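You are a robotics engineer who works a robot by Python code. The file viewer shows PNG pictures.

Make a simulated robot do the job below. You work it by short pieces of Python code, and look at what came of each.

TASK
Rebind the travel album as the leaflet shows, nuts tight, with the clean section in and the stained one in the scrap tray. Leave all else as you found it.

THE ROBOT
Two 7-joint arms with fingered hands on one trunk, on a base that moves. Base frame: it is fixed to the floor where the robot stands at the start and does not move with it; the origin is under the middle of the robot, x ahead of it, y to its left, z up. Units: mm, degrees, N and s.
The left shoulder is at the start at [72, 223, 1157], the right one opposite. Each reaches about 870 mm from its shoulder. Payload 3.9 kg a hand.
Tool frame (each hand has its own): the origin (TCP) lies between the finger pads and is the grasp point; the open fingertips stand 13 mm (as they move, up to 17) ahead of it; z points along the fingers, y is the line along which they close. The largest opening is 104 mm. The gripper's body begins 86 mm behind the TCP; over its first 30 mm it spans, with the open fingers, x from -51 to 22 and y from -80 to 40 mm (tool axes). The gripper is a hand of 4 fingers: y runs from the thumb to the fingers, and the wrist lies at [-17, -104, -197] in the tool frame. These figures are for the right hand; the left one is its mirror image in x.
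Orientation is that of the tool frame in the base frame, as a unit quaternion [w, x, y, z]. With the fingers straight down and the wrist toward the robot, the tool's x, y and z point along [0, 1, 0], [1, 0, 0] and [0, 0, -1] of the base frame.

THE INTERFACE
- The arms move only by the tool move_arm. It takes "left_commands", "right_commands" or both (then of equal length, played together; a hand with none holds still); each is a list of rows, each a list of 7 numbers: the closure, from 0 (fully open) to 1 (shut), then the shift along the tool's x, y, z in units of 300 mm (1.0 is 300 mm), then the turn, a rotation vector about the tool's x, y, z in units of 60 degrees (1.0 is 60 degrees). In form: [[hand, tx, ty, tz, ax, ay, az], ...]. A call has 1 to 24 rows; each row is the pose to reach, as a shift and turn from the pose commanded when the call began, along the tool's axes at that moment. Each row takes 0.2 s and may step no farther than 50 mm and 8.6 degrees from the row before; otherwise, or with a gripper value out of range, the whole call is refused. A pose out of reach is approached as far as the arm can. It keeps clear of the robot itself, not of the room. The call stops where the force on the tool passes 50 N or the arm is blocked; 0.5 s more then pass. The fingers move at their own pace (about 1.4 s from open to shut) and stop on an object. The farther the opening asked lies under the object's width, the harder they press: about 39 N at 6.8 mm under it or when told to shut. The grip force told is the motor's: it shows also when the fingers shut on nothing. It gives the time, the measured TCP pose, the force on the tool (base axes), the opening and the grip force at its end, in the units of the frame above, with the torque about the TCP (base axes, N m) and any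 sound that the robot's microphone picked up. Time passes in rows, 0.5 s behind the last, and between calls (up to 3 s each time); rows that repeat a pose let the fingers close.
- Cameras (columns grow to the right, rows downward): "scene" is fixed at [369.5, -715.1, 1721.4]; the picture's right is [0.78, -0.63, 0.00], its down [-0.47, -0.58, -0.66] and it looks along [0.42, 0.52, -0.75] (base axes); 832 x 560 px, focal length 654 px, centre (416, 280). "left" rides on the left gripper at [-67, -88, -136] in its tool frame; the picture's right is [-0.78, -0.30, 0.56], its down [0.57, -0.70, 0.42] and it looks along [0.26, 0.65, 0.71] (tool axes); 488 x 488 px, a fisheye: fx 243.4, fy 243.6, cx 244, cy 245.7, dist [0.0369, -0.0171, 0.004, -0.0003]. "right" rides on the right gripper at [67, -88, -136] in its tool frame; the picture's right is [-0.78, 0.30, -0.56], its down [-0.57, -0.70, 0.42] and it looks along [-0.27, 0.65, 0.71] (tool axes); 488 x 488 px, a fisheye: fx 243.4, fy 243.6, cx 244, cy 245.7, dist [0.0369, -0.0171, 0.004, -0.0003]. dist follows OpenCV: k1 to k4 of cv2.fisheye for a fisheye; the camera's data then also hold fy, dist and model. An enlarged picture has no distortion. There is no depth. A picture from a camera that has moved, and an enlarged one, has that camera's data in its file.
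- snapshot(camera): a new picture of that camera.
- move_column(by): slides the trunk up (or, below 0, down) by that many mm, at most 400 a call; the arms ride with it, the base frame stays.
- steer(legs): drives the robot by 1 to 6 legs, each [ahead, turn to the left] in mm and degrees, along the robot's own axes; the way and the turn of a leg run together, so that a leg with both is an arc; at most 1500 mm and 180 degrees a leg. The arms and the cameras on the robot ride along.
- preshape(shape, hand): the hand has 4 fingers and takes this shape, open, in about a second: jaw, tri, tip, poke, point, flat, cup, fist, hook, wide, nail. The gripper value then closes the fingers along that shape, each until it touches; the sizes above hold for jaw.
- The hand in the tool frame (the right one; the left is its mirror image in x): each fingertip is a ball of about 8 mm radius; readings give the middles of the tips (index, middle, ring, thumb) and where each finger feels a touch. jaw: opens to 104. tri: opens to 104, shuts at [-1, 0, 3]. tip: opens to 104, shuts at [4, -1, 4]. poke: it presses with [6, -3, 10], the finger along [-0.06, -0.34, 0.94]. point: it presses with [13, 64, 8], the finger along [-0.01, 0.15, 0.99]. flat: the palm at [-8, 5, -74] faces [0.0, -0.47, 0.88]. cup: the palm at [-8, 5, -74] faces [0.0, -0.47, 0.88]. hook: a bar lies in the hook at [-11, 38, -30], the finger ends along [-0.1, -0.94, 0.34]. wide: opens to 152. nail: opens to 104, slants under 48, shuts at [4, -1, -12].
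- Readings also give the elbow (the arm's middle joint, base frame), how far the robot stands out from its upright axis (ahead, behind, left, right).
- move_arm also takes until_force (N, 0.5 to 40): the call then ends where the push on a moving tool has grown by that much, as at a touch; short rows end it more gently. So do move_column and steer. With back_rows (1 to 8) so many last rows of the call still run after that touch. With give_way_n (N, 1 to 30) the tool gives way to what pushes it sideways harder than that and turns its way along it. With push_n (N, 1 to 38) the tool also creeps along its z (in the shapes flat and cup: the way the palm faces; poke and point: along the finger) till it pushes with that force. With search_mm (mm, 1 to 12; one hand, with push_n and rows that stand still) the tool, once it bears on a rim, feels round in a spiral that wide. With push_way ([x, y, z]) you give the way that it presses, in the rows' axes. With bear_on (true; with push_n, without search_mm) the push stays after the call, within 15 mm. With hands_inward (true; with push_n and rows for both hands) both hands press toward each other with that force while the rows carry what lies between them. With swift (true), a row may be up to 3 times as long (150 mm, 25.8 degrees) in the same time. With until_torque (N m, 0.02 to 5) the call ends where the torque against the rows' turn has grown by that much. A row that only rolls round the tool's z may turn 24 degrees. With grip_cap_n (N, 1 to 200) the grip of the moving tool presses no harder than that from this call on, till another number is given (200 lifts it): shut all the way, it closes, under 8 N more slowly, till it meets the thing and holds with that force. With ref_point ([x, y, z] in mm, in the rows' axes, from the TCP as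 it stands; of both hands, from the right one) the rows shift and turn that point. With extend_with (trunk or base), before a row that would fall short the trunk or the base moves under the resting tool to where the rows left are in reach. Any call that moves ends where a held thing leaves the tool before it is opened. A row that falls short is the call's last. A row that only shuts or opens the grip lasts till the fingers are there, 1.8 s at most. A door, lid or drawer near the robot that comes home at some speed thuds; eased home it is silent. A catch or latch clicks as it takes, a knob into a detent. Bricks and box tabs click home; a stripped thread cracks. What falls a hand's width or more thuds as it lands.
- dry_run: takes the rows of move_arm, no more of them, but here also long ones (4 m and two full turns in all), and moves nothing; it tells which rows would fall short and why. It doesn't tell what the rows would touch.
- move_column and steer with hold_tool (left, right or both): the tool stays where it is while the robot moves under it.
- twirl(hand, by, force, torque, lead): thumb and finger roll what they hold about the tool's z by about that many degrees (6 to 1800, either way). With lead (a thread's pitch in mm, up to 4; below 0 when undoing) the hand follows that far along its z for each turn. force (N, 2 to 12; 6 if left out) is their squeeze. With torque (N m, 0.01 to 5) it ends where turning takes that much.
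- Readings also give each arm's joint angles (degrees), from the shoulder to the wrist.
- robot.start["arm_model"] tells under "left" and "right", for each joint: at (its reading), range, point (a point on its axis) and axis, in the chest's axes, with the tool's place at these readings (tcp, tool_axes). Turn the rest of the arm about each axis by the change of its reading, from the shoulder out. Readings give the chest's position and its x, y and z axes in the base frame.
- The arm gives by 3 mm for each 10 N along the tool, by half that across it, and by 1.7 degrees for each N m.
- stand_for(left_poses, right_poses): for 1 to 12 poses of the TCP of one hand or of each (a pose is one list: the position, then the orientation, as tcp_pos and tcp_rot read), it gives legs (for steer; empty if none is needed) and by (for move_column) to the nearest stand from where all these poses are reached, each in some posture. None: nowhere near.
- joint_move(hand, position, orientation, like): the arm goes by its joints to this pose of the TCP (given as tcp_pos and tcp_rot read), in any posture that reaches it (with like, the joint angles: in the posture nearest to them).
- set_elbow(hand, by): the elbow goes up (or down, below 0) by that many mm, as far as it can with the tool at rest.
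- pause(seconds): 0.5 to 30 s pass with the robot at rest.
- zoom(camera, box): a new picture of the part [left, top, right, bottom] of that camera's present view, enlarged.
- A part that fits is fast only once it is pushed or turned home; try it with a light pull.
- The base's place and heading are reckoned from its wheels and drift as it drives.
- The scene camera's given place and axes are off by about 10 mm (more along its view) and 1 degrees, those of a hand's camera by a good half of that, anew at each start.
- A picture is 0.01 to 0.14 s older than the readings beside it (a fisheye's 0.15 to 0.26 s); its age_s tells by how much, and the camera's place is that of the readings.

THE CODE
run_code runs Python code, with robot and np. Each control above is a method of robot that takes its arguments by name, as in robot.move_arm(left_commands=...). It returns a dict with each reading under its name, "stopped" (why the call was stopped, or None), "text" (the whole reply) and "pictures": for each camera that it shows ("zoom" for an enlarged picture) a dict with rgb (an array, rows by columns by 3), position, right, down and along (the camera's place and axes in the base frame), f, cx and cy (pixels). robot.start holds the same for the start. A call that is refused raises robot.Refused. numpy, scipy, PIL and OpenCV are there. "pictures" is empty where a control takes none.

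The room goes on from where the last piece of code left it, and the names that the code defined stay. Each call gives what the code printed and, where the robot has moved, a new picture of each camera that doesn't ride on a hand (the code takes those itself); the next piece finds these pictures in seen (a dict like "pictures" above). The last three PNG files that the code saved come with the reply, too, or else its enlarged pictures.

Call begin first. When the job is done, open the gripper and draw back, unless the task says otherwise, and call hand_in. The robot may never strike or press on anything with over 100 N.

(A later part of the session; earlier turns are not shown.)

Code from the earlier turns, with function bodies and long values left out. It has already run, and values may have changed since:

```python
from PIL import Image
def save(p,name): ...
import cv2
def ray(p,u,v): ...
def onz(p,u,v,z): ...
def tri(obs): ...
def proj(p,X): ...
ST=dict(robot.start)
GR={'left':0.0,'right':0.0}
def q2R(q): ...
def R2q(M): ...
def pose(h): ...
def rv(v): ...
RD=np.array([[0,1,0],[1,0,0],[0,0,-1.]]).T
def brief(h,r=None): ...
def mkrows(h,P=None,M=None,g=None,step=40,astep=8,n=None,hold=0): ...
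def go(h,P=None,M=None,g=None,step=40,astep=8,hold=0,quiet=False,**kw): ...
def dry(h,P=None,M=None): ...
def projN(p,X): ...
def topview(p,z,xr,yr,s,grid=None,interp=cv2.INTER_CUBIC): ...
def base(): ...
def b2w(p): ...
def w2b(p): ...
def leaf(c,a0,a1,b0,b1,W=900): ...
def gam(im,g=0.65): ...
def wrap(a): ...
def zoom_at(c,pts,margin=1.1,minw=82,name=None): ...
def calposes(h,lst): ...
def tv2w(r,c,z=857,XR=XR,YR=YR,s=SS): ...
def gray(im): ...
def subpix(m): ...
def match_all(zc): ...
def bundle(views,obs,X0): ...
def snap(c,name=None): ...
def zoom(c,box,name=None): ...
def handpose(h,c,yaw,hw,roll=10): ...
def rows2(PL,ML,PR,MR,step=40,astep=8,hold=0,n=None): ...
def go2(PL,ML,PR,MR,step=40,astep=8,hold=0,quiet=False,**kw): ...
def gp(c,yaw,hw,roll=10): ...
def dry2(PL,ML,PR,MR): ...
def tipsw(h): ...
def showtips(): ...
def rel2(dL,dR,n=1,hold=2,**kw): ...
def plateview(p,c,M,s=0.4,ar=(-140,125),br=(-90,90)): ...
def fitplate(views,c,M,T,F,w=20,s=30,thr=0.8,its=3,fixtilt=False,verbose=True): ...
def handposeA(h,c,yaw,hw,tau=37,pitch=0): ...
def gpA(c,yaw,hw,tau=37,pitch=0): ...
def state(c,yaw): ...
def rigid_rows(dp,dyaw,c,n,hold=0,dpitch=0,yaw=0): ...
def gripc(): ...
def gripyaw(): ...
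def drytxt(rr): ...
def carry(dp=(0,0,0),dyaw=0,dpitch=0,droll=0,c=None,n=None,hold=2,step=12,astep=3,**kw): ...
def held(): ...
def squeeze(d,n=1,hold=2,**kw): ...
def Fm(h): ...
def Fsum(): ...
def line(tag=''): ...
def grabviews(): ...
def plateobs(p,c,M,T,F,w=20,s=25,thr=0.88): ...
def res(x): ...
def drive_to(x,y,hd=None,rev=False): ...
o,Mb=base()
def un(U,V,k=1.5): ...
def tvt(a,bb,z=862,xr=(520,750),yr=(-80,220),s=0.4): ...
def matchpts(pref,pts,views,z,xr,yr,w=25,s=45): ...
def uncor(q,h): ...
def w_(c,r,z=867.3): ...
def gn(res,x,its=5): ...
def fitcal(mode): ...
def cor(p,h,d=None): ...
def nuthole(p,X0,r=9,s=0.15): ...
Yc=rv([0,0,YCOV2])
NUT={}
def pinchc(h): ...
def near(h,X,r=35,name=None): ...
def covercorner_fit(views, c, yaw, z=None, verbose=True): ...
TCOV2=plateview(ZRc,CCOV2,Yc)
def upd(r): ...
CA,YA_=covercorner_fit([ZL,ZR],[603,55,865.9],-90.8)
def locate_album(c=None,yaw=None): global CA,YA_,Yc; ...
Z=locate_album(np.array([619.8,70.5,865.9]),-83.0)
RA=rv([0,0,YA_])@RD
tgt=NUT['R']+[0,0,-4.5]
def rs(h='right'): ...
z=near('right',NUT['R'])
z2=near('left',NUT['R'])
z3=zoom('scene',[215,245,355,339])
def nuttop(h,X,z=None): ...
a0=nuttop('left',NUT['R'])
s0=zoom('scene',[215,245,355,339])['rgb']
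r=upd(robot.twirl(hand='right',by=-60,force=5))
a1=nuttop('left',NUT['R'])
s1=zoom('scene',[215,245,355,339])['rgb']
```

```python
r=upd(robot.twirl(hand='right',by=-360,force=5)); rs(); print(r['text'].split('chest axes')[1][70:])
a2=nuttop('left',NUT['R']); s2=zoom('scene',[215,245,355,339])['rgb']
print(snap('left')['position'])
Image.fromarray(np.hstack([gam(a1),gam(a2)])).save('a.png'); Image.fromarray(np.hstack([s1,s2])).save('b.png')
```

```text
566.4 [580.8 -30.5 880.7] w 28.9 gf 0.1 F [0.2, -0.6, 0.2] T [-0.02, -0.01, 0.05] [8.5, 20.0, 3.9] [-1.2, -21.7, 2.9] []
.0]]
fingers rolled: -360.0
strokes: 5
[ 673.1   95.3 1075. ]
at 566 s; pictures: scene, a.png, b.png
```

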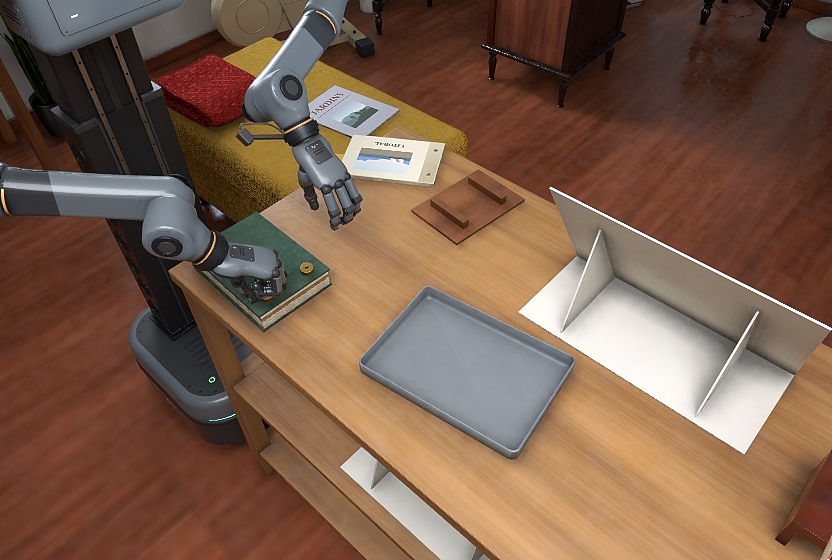

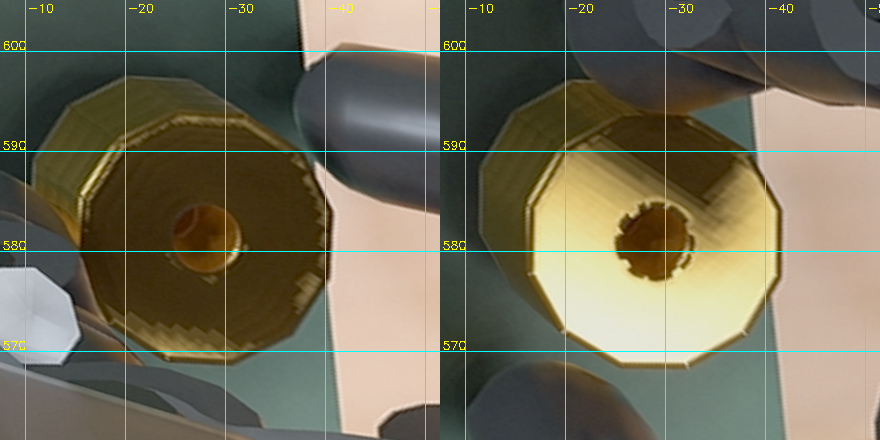

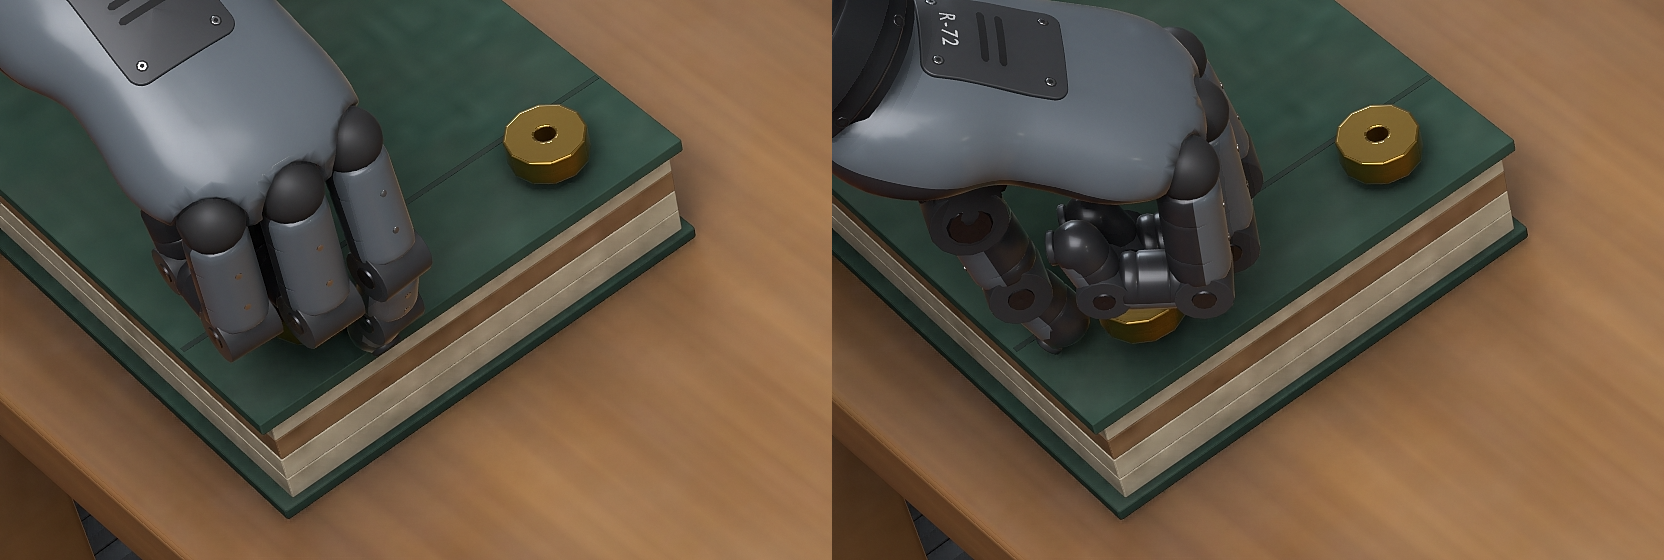

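```python
def tail(r): return ' | '.join(r['text'].split('chest axes')[1].split('\n')[1:])
def nutrise(h,X):
    p=near(h,X,30); return p,topview(p,X[2],(X[0]-22,X[0]+22),(X[1]-22,X[1]+22),0.1,10)
print(ST['right_joint angles'])
r=upd(robot.twirl(hand='right',by=-720,force=5,lead=-1.25)); rs(); print(tail(r)); brief('right')
a3=nuttop('left',NUT['R']); s3=zoom('scene',[215,245,355,339])['rgb']
Image.fromarray(np.hstack([gam(a2),gam(a3)])).save('a.png'); Image.fromarray(np.hstack([s2,s3])).save('b.png')
```

```text
[29.2, 43.8, -56.3, 95.9, 55.0, -40.7, -10.2]
   !! STOP 609.7 the grip shut on nothing
609.7 [582.1 -30.9 894.3] w 0.1 gf 5.2 F [1.7, -0.4, 0.2] T [-0.03, 0.01, -0.01] [6.6, 7.4, 5.8] [-0.8, -11.1, 2.7] ['right_touch: [[3.6, 10.4, 12.7], -, -, [-0.4, -14.1, 13.2]]']
fingers rolled: -500.0 | strokes: 4 | stopped: the grip shut on nothing
right t 609.7 pos [582.1 -30.9 894.3] z [0.03, 0.0, -1.0] y [0.44, -0.9, 0.01] F [1.7, -0.4, 0.2] T [-0.03, 0.01, -0.01] w 0.1 gf 5.2 stop the grip shut on nothing
at 610 s; pictures: scene, a.png, b.png
```

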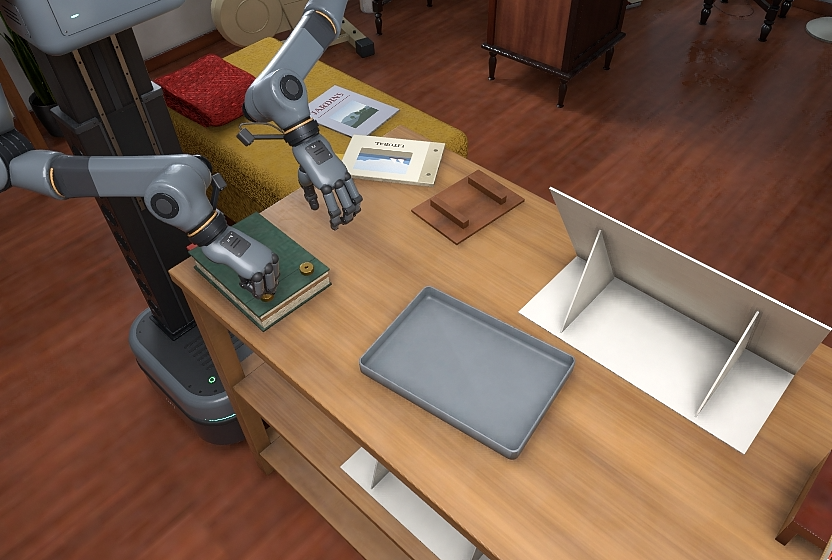

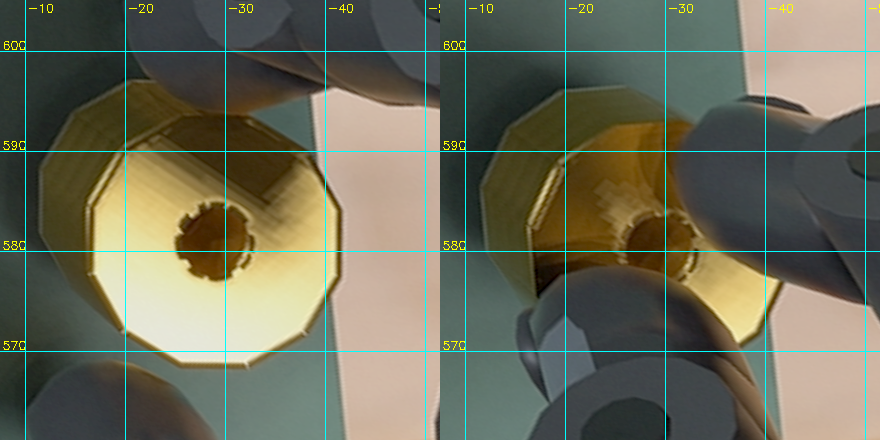

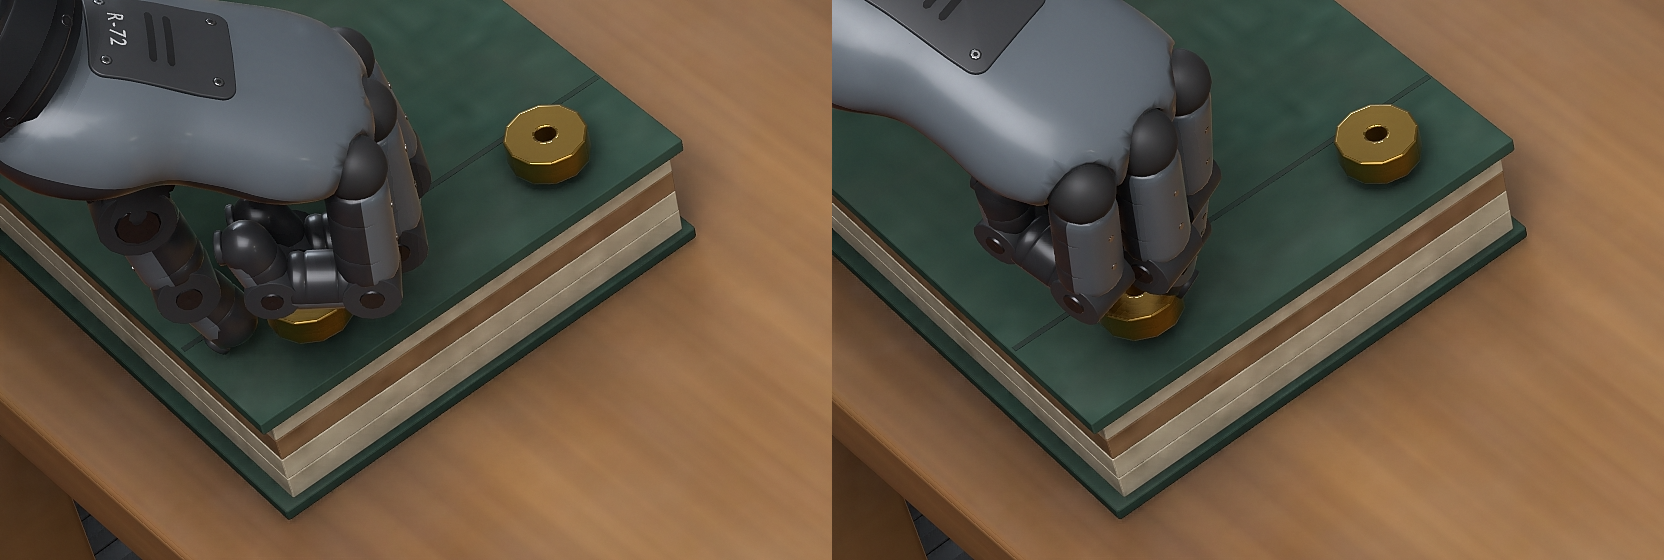

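```python
GR['right']=1.0
go('right',pose('right')[0]+[0,0,14],None,step=5,hold=1); 
go('right',None,None,g=0.6,hold=2,quiet=True)
go('right',NUT['R']+[0,0,45]-RA@[4,0,3.3],RA,hold=2)
def nutpos(X0,views,verbose=True):
    X=np.array(X0,float)
    for it in range(2):
        hs=[nuthole(p,X)[0] for p in views]; X,e=tri([(p,*proj(p,h_)) for p,h_ in zip(views,hs)])
    if verbose: print('nut',X,np.round(e,1))
    return X
def nutz(p,X0):
    # height from one oblique view, the axis being known
    h_=nuthole(p,X0)[0]; o_,d=ray(p,*proj(p,h_)); t=((np.array(X0)-o_)[:2]@d[:2])/(d[:2]@d[:2]); X=o_+t*d; return X
Z=locate_album()
for nm,s_ in (('L',45),('R',-45)):
    X=CA+Yc@[95.2,s_,13.5]; vs=[near(h,X,30) for h in ('left','right')]; print(nm,X,[nutz(p,X) for p in vs])
Image.fromarray(np.hstack([gam(p['rgb']) for p in vs]+[zoom('scene',[245,255,325,315])['rgb'][:488]])).save('a.png')
```

```text
right t 611.0 pos [580.3 -29.9 907.9] z [0.03, 0.0, -1.0] y [0.44, -0.9, 0.01] F [-0.4, -0.3, -0.1] T [0.02, 0.01, 0.0] w 0.1 gf 4.6 stop None
right t 613.6 pos [580.1 -30.8 928. ] z [0.0, -0.01, -1.0] y [0.1, -1.0, 0.01] F [0.3, -0.5, 0.3] T [0.01, -0.01, 0.01] w 41.3 gf 0.2 stop None
cover [617.4  71.  865.9] -84.62 12 0.8
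L [671.1 -19.6 879.4] [array([671.1, -19.6, 878.2]), array([671.3, -19.5, 881.3])]
R [581.5 -28.  879.4] [array([581.2, -27.7, 881.6]), array([582. , -28.3, 881.8])]
at 614 s; pictures: scene, a.png
```

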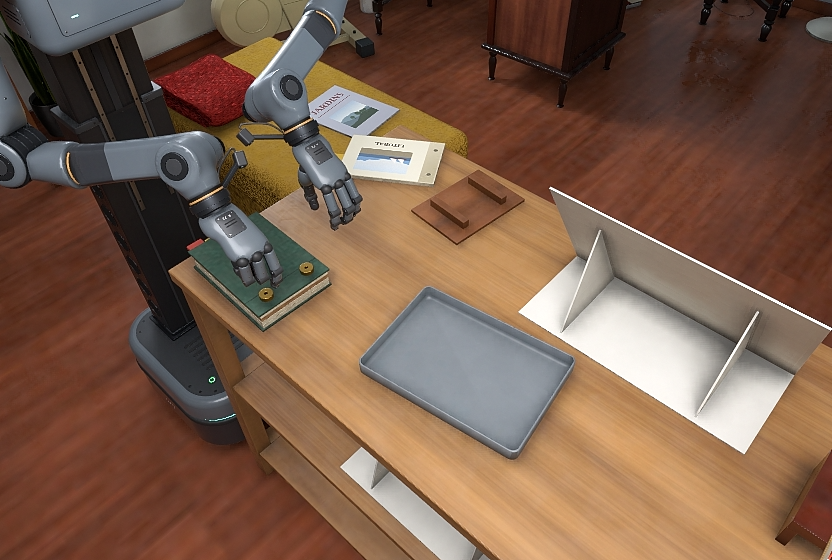

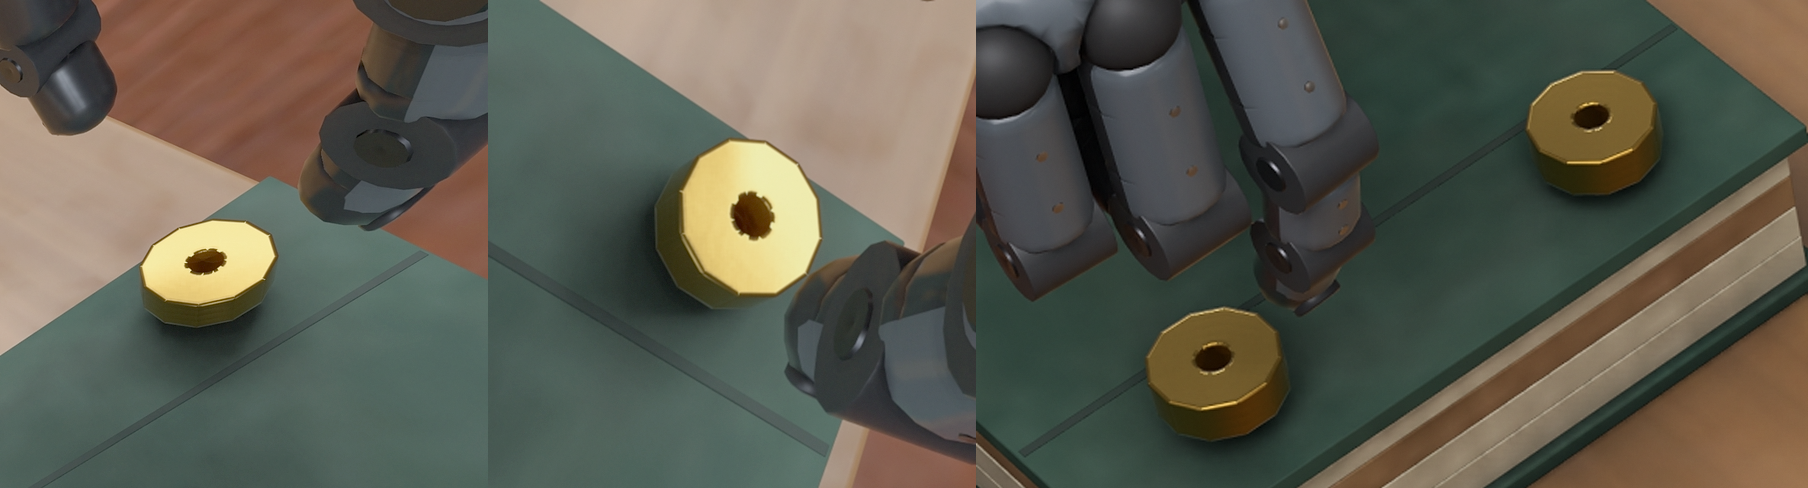

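```python
PC={'right':np.array([4.0,-0.7,3.4]),'left':np.array([-4.0,-0.7,3.4])}
def at_nut(h,X,yaw,dz,**kw):
    M=rv([0,0,yaw])@RD; return go(h,np.array(X)+[0,0,dz]-M@PC[h],M,quiet=True,**kw)
def hyaw(h): y=pose(h)[1][:,1]; return np.degrees(np.arctan2(y[1],y[0]))
def roll(h,ang,dz=0,per=12,hold=1,**kw):
    n=int(np.ceil(abs(ang)/per)); rows=[[GR[h],0,0,float(-dz*i/n/300),0,0,float(-ang*i/n/60)] for i in range(1,n+1)]
    return upd(robot.move_arm(**{h+'_commands':rows+[rows[-1]]*hold},ref_point=[float(PC[h][0]),float(PC[h][1]),0],**kw))
def grip(h,g,hold=2,**kw):
    GR[h]=g; return upd(robot.move_arm(**{h+'_commands':[[g,0,0,0,0,0,0]]*(1+hold)},**kw))
def pinchw(h): t=tipsw(h); return (t[0]+t[3])/2
def rs(h='right',tag=''):
    t=[l[len(h)+1:] for l in ST['text'].split('\n') if l.startswith(h+'_touch')]
    print(tag,ST['t'],'pinch',pinchw(h),'yaw',round(hyaw(h),1),'w',ST[h+'_grip_width'],'gf',ST[h+'_grip_force'],'F',Fm(h),'T',ST[h+'_wrist_torque'],t)
XN=np.array([581.6,-28.2,881.7]); Y0=YA_-3
print(dry('right',XN+[0,0,-5]-rv([0,0,Y0+120])@RD@PC['right'],rv([0,0,Y0+120])@RD)[:300])
at_nut('right',XN,Y0,15,hold=1); at_nut('right',XN,Y0,-5.5,step=7,hold=2); rs()
grip('right',1.0,hold=3,grip_cap_n=4); rs(tag='shut')
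roll('right',60,0.2); rs(tag='60')
roll('right',60,0.2); rs(tag='120')
grip('right',0.62); rs(tag='open'); print(ST['right_joint angles'])
print(nutz(near('left',XN,30),XN))
```

```text
every row is in reach
right fingertips at the last pose, as now bent (base frame): [[602.0, -8.0, 876.0], [586.0, -42.0, 926.0], [594.0, -59.0, 934.0], [559.0, -46.0, 877.0]]
 615.3 pinch [583.3 -29.5 876.9] yaw -87.4 w 41.3 gf 0.2 F [-0.2  0.1  0.2] T [-0.01, 0.02, 0.01] []
shut 617.3 pinch [581.8 -27.8 876.1] yaw -87.5 w 22.8 gf 4.1 F [-0.1  0.1  0.1] T [-0.02, 0.01, -0.04] ['touch: [[6.8, 11.3, 4.2], -, -, [0.7, -11.1, 3.2]]']
60 618.8 pinch [581.9 -28.2 877. ] yaw -27.3 w 23.2 gf 3.9 F [ 0.6  0.5 -0.5] T [-0.04, 0.0, -0.02] ['touch: [[7.0, 11.2, 3.9], -, -, [1.2, -12.4, 2.9]]']
120 620.2 pinch [582.5 -29.2 877.7] yaw 32.8 w 22.4 gf 4.2 F [-1.3  0.1  0.9] T [0.01, 0.02, -0.01] ['touch: [[7.6, 10.5, 3.4], -, -, [1.1, -13.4, 2.3]]']
open 622.0 pinch [582.5 -28.8 878. ] yaw 32.5 w 39.1 gf 0.0 F [ 0.1 -0.2 -0.1] T [0.01, 0.01, 0.0] []
[44.7, 29.7, -51.7, 66.8, 91.4, -74.8, -86.0]
[577.2 -24.7 880.5]
at 622 s; pictures: scene, 635_zoom.png
```

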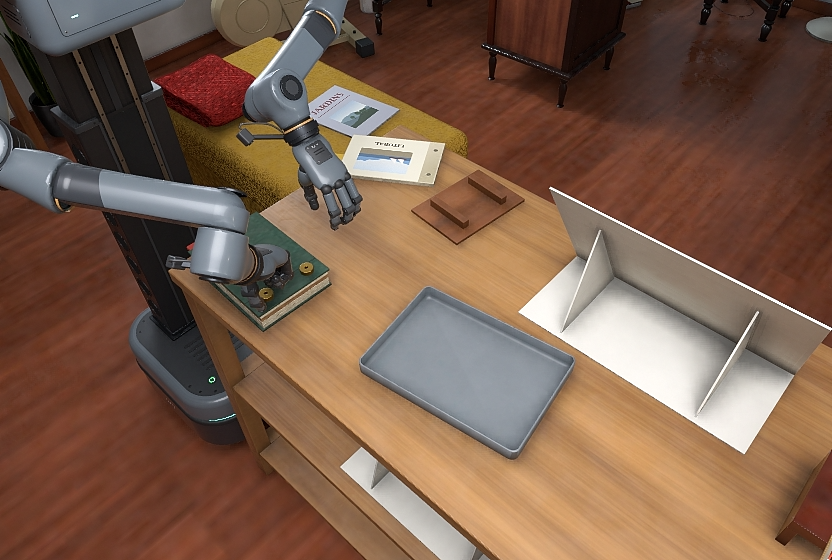

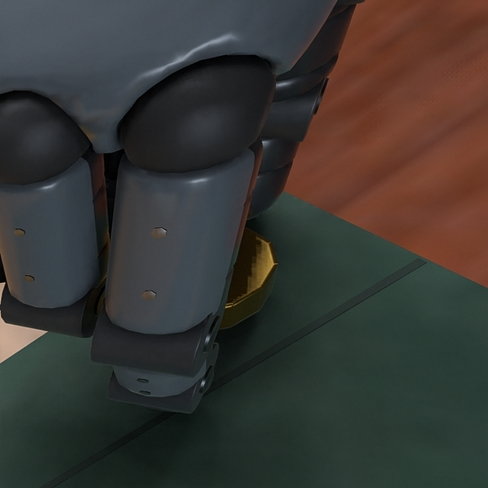

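```python
def stroke(h,X,y0,ang,dz_grip=-5.5,cap=4,pitch=1.0,verbose=False,**kw):
    # go back open, shut, turn; positive ang undoes
    e=wrap(y0-hyaw(h))
    if abs(e)>10: roll(h,e,per=16,hold=0)
    at_nut(h,X,y0,dz_grip,hold=1)
    grip(h,1.0,hold=3,grip_cap_n=cap); w=ST[h+'_grip_width']
    if w<12: print('bad grip'); rs(h); return False
    r=roll(h,ang,pitch*ang/360,hold=2,**kw)
    if verbose or np.linalg.norm(Fm(h))>3: rs(h)
    grip(h,0.62,hold=1); return r
def back(h,X,y0):
    roll(h,wrap(y0-hyaw(h)),per=16,hold=0); at_nut(h,X,y0,-5.5,hold=2)
back('right',XN,Y0); print(nutz(near('left',XN,30),XN))
for k in range(2):
    for i in range(3): stroke('right',XN,Y0,120,verbose=(i==2))
    back('right',XN,Y0); p=near('left',XN,30,name='z.png'); X=nutz(p,XN); print(k,X); XN[2]=np.clip(X[2],XN[2],XN[2]+2.5)
```

```text
[581.3 -28.  882.7]
 647.8 pinch [582.5 -28.2 876.4] yaw 32.4 w 17.3 gf 2.7 F [-0.9  2.   0.4] T [0.0, -0.02, 0.0] ['touch: [[6.6, 10.3, 4.6], -, -, [0.9, -14.0, 2.3]]']
0 [581.5 -28.2 883.8]
 675.9 pinch [580.4 -28.2 880.4] yaw 32.5 w 20.6 gf 3.8 F [ 0.5 -0.9  0.2] T [-0.01, -0.02, 0.02] ['touch: [[8.1, 12.1, 4.0], -, -, [-0.1, -12.2, 2.9]]']
1 [581.  -27.8 884.6]
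at 680 s; pictures: scene, z.png
```

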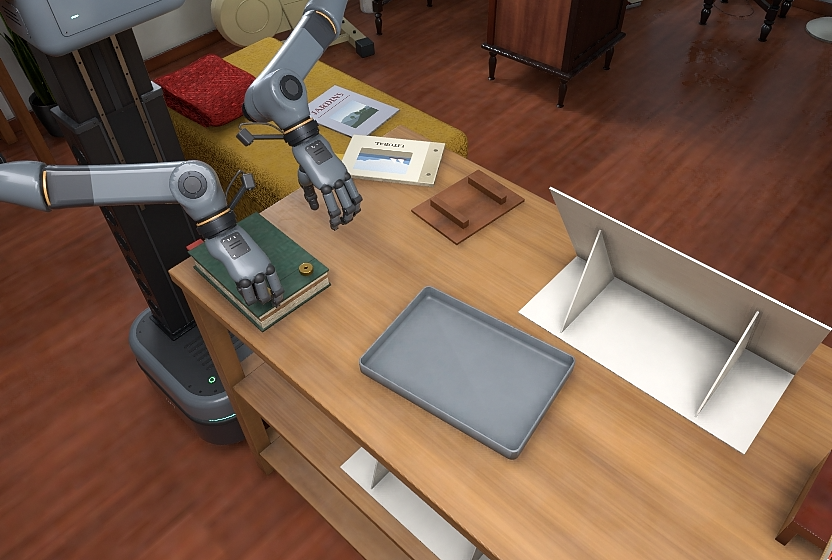

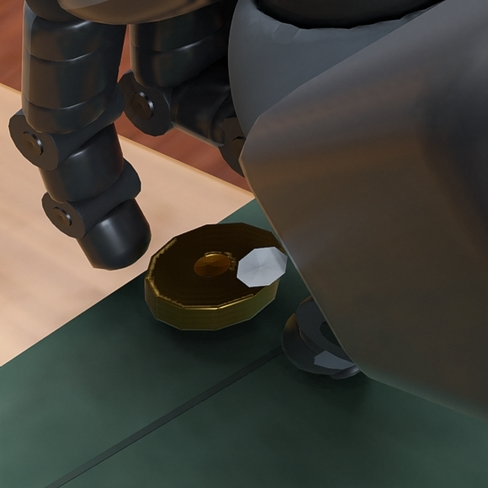

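```python
def rel(h,d,n=1,hold=2,**kw):
    t=pose(h)[1].T@np.array(d,float); rows=[[GR[h]]+[float(x) for x in t*i/n/300]+[0,0,0] for i in range(1,n+1)]
    return upd(robot.move_arm(**{h+'_commands':rows+[rows[-1]]*hold},**kw))
def undo_stroke(h,X,y0,ang=120):
    e=wrap(y0-hyaw(h))
    if abs(e)>10: roll(h,e,per=16,hold=0)
    at_nut(h,X,y0,-5.5,hold=1)
    grip(h,1.0,hold=3,grip_cap_n=4)
    if ST[h+'_grip_width']<12: print('bad grip'); rs(h); return 'bad'
    roll(h,ang,ang/360,hold=4); f0=Fm(h)[2]
    rel(h,[0,0,2.0],hold=5); f1=Fm(h)[2]; rs(h,'pull %.1f -> %.1f'%(f0,f1))
    if f1>-1.0:
        rel(h,[0,0,1.5],hold=5); f2=Fm(h)[2]; rs(h,'pull2 %.1f'%f2)
        if f2>-1.2: return 'free'
    grip(h,0.62,hold=1); X[2]+=abs(ang)/360; return 'on'
for i in range(4):
    s_=undo_stroke('right',XN,Y0)
    if s_!='on': break
print(s_,XN)
zoom('scene',[235,255,335,325],'z.png');
```

```text
pull 0.2 -> -0.3 687.0 pinch [580.8 -28.1 881.2] yaw 32.1 w 17.2 gf 4.1 F [ 1.5  2.  -0.3] T [0.03, 0.01, 0.0] ['touch: [[8.1, 11.0, 5.2], -, -, [0.2, -13.0, 3.6]]']
pull2 -1.0 688.7 pinch [579.  -29.1 880.9] yaw 32.1 w 17.6 gf 2.7 F [ 0.7  1.4 -1. ] T [0.03, -0.03, 0.0] ['touch: [[8.5, 10.3, 5.0], -, -, [0.4, -13.9, 3.2]]']
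free [581.6 -28.2 884.6]
at 689 s; pictures: scene, z.png
```

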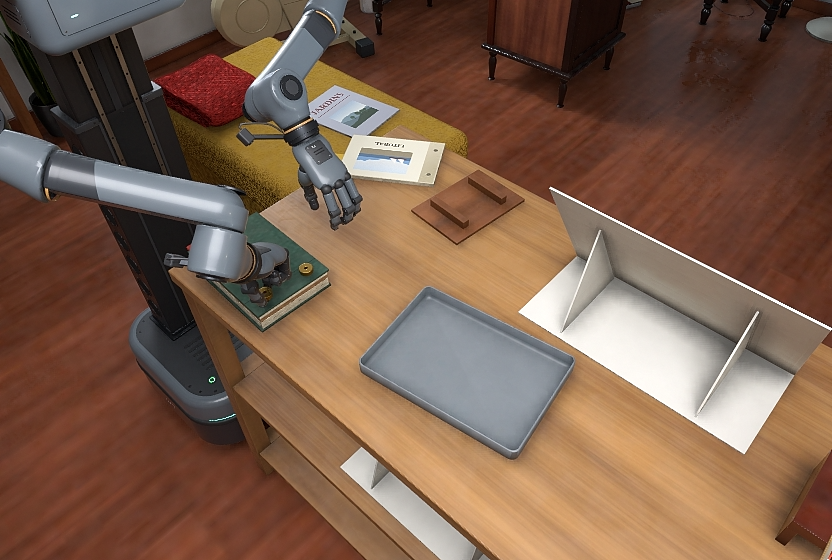

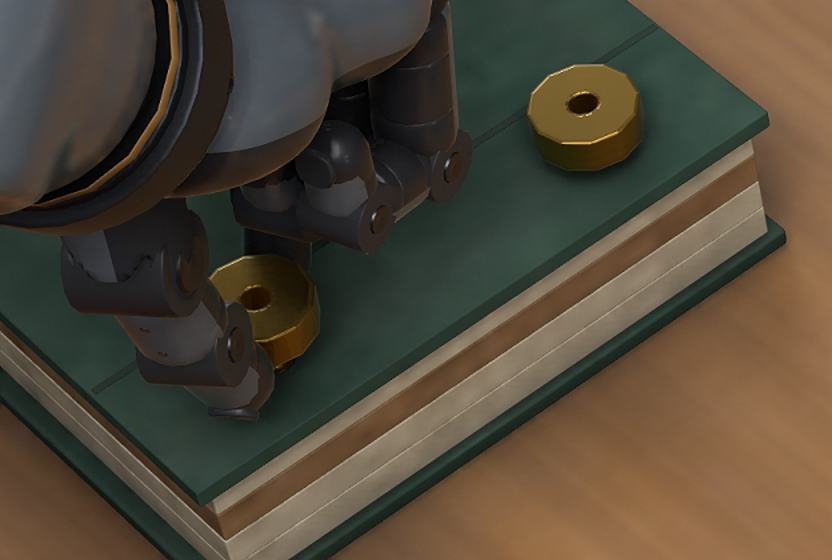

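```python
ims=[zoom('scene',[245,270,305,320])['rgb']]
for i in range(2):
    rel('right',[0,0,2.0],hold=5); rs(); ims.append(zoom('scene',[245,270,305,320])['rgb'])
    if Fm('right')[2]<-2: break
Image.fromarray(np.hstack([cv2.resize(i,None,fx=0.75,fy=0.75) for i in ims])).save('a.png')
```

```text
690.0 pinch [579.  -29.6 884.9] yaw 32.1 w 16.8 gf 2.8 F [ 0.1  0.2 -0.5] T [0.01, -0.03, 0.03] ['touch: [[7.6, 10.4, 4.8], -, -, [0.0, -14.1, 2.8]]']
 691.3 pinch [579.4 -27.9 887.4] yaw 32.1 w 16.8 gf 2.6 F [ 0.1 -0.1 -0.3] T [0.02, 0.01, -0.03] ['touch: [[7.7, 10.5, 4.6], -, -, [0.3, -13.6, 3.2]]']
at 691 s; pictures: scene, a.png
```

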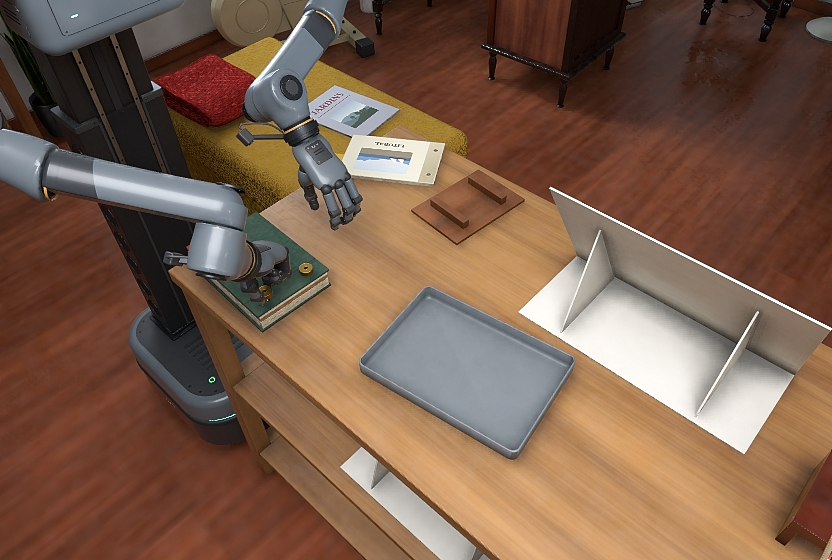

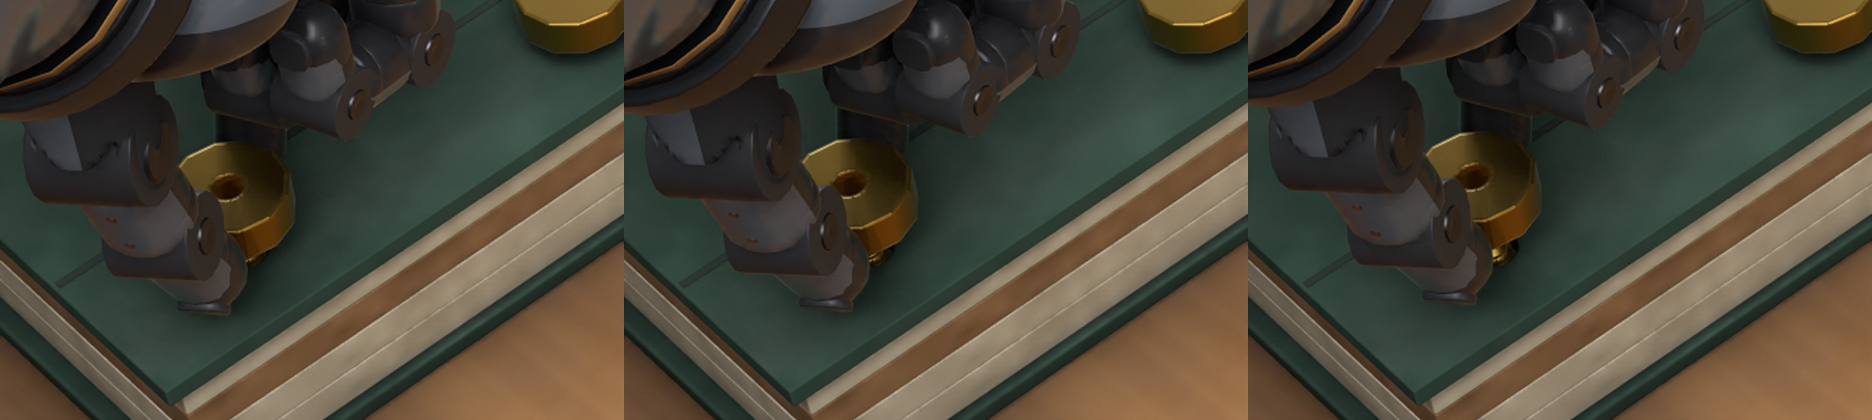

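```python
rel('right',[0,0,30],n=4,hold=1); roll('right',wrap(Y0-hyaw('right')),per=10,hold=2); rs()
z1=near('right',pinchw('right'),30); z2=near('left',pinchw('right'),30); z3=near('left',[XN[0],XN[1],870],30)
Image.fromarray(np.hstack([gam(z['rgb']) for z in (z1,z2,z3)])).save('a.png')
zoom('scene',[235,255,335,325],'z.png');
```

```text
695.8 pinch [580.8 -26.2 916.4] yaw -87.6 w 18.0 gf 3.0 F [-0.5  0.1 -0.1] T [0.0, -0.01, -0.03] ['touch: [[8.4, 9.4, 5.1], -, -, [-0.3, -13.6, 3.1]]']
at 696 s; pictures: scene, a.png, z.png
```

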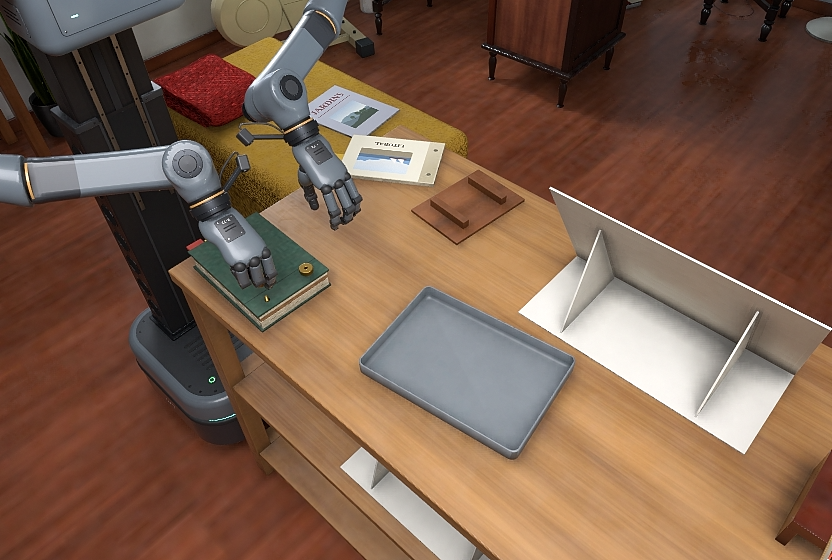

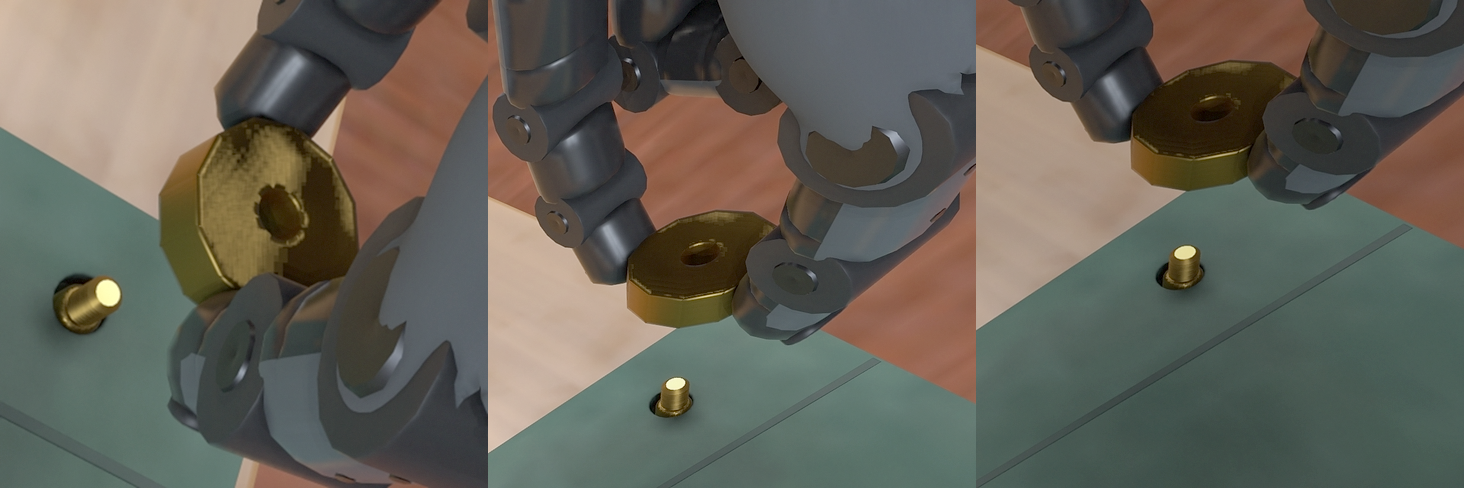

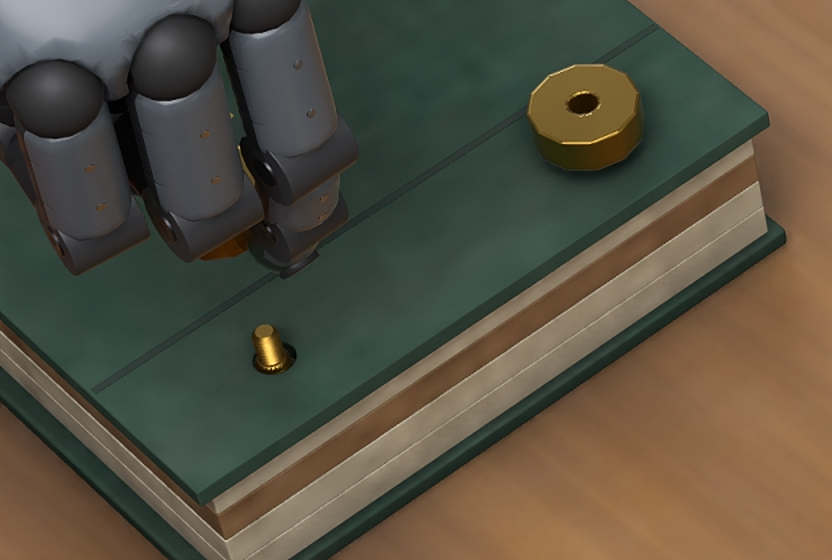

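```python
PN={'R':np.array([615,-118,821.]),'L':np.array([700,-108,821.])}
def put_nut(h,P):
    pw=pinchw(h); rel(h,[P[0]-pw[0],P[1]-pw[1],0],n=6,hold=1); rel(h,[0,0,838-pinchw(h)[2]],n=6,hold=3); rs(h)
    for i in range(10):
        rel(h,[0,0,-1.5],hold=3); 
        if Fm(h)[2]>1.2: break
    rs(h,'down')
    grip(h,0.6,hold=2); rs(h,'open'); rel(h,[0,0,35],n=3,hold=2)
put_nut('right',PN['R'])
z1=near('right',PN['R']+[0,0,10],30); z2=near('left',PN['R']+[0,0,10],30)
Image.fromarray(np.hstack([gam(z['rgb']) for z in (z1,z2)])).save('a.png')
```

```text
699.5 pinch [ 616.  -118.7  838.4] yaw -87.6 w 18.0 gf 3.0 F [-0.2  0.  -0.5] T [0.0, 0.03, 0.01] ['touch: [[8.4, 8.6, 4.9], -, -, [0.4, -13.7, 2.9]]']
down 704.9 pinch [ 615.9 -118.8  829.8] yaw -87.5 w 18.6 gf 3.1 F [-0.3 -0.1  1.5] T [-0.02, 0.01, -0.01] ['touch: [[9.1, 11.0, 7.6], -, -, [0.5, -14.4, 2.1]]']
open 707.0 pinch [ 616.1 -121.5  829. ] yaw -87.5 w 39.2 gf 0.0 F [-0.2  0.1  0.6] T [0.03, -0.01, -0.01] ['touch: [[13.9, 26.6, 13.1], -, -, [5.4, -28.3, 13.1]]']
at 708 s; pictures: scene, a.png
```

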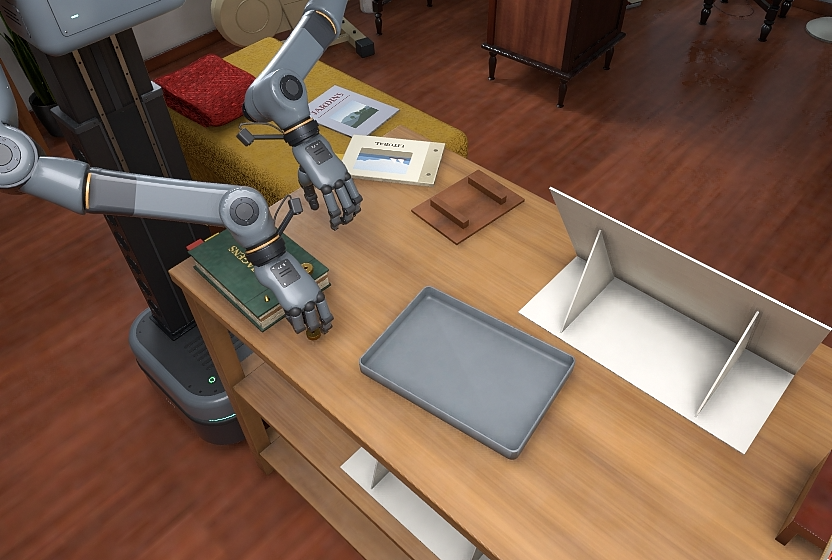

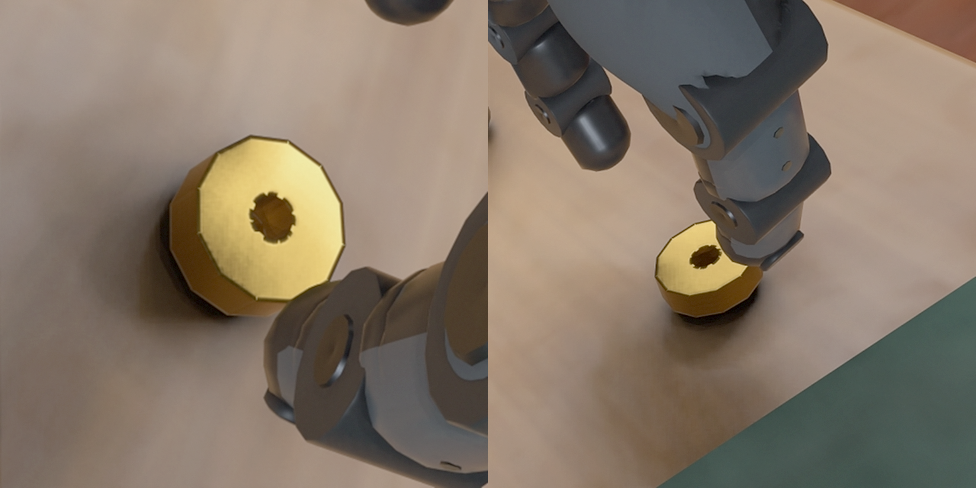

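```python
go('left',CA+Yc@[90,235,70],rv([0,0,YA_-10])@RD,quiet=True)
rel('right',[0,0,60],n=3,hold=0)
XN=CA+Yc@[95.2,45,13.5]
at_nut('right',XN,Y0,40,hold=3)
vs=[near(h,XN,30) for h in ('left','right')]
hs=[nuthole(p,XN)[0] for p in vs]; print(XN,hs); nutpos(XN,vs)
Image.fromarray(np.hstack([gam(p['rgb']) for p in vs])).save('a.png')
```

```text
[671.1 -19.6 879.4] [array([671.1, -19.5, 879.4]), array([669.8, -19.9, 879.4])]
nut [668.5 -21.9 875.3] [0.1 0.1]
at 712 s; pictures: scene, a.png
```

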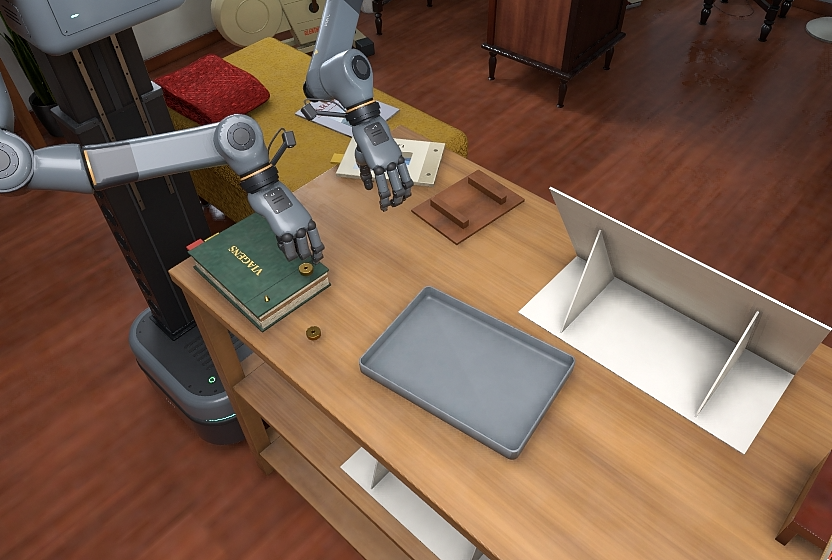

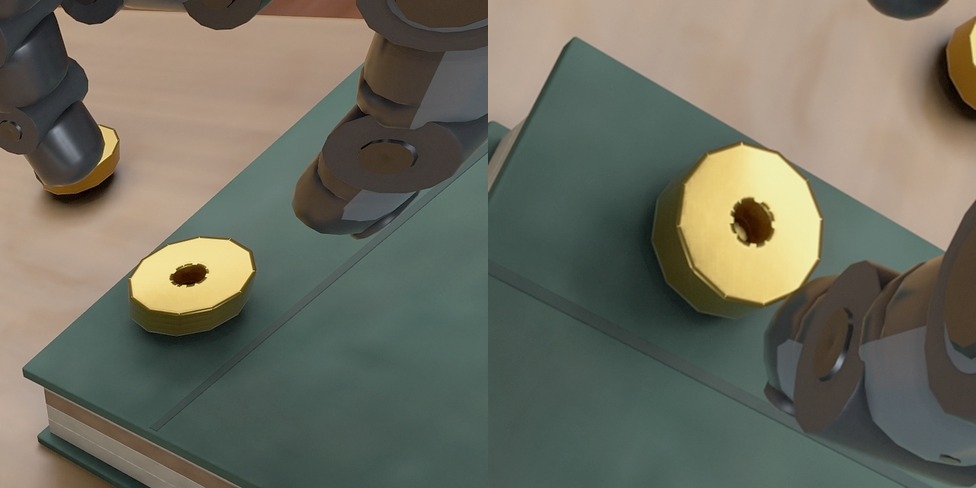

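```python
XN=np.array([670.4,-19.7,879.4])
at_nut('right',XN,Y0,14,step=14,hold=1); at_nut('right',XN,Y0,-3.3,step=6,hold=2); rs()
grip('right',1.0,hold=3,grip_cap_n=4.5); rs(tag='shut')
def tz(h,n=6):
    # torque about the pinch axis, mean of several readings
    v=[]
    for i in range(n):
        upd(robot.pause(seconds=0.5)); p,M=pose(h); r_=(pinchw(h)-p)/1000; v.append(ST[h+'_wrist_torque'][2]-np.cross(r_,Fm(h))[2])
    return round(float(np.mean(v)),3)
print('tz0',tz('right'))
ims=[nuttop('left',XN)]
for i in range(5):
    roll('right',6,0,hold=1); print(round(hyaw('right'),1),tz('right'),Fm('right'),ST['right_grip_width']); ims.append(nuttop('left',XN))
Image.fromarray(np.vstack([np.hstack([gam(i) for i in ims[:3]]),np.hstack([gam(i) for i in ims[3:]])])).save('a.png')
```

```text
714.3 pinch [670.3 -19.6 876.7] yaw -87.6 w 40.8 gf 0.1 F [ 0.4 -0.2 -0.2] T [0.05, 0.0, -0.05] []
shut 716.3 pinch [670.5 -19.8 876.2] yaw -87.6 w 20.6 gf 3.2 F [-0.  -0.3  0.1] T [0.04, -0.01, -0.01] ['touch: [[5.8, 12.5, 4.2], -, -, [3.3, -14.2, 3.3]]']
tz0 0.002
-81.4 -0.011 [ 1.1 -1.5 -0.1] 20.2
-75.6 -0.037 [ 0.4 -1.5  0.3] 20.1
-69.6 -0.056 [ 1.6 -2.1  0.6] 20.1
-63.8 -0.048 [ 0.3 -0.6 -0.1] 20.1
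-57.5 -0.036 [ 1.3 -1.7  0.3] 20.0
at 738 s; pictures: scene, a.png
```

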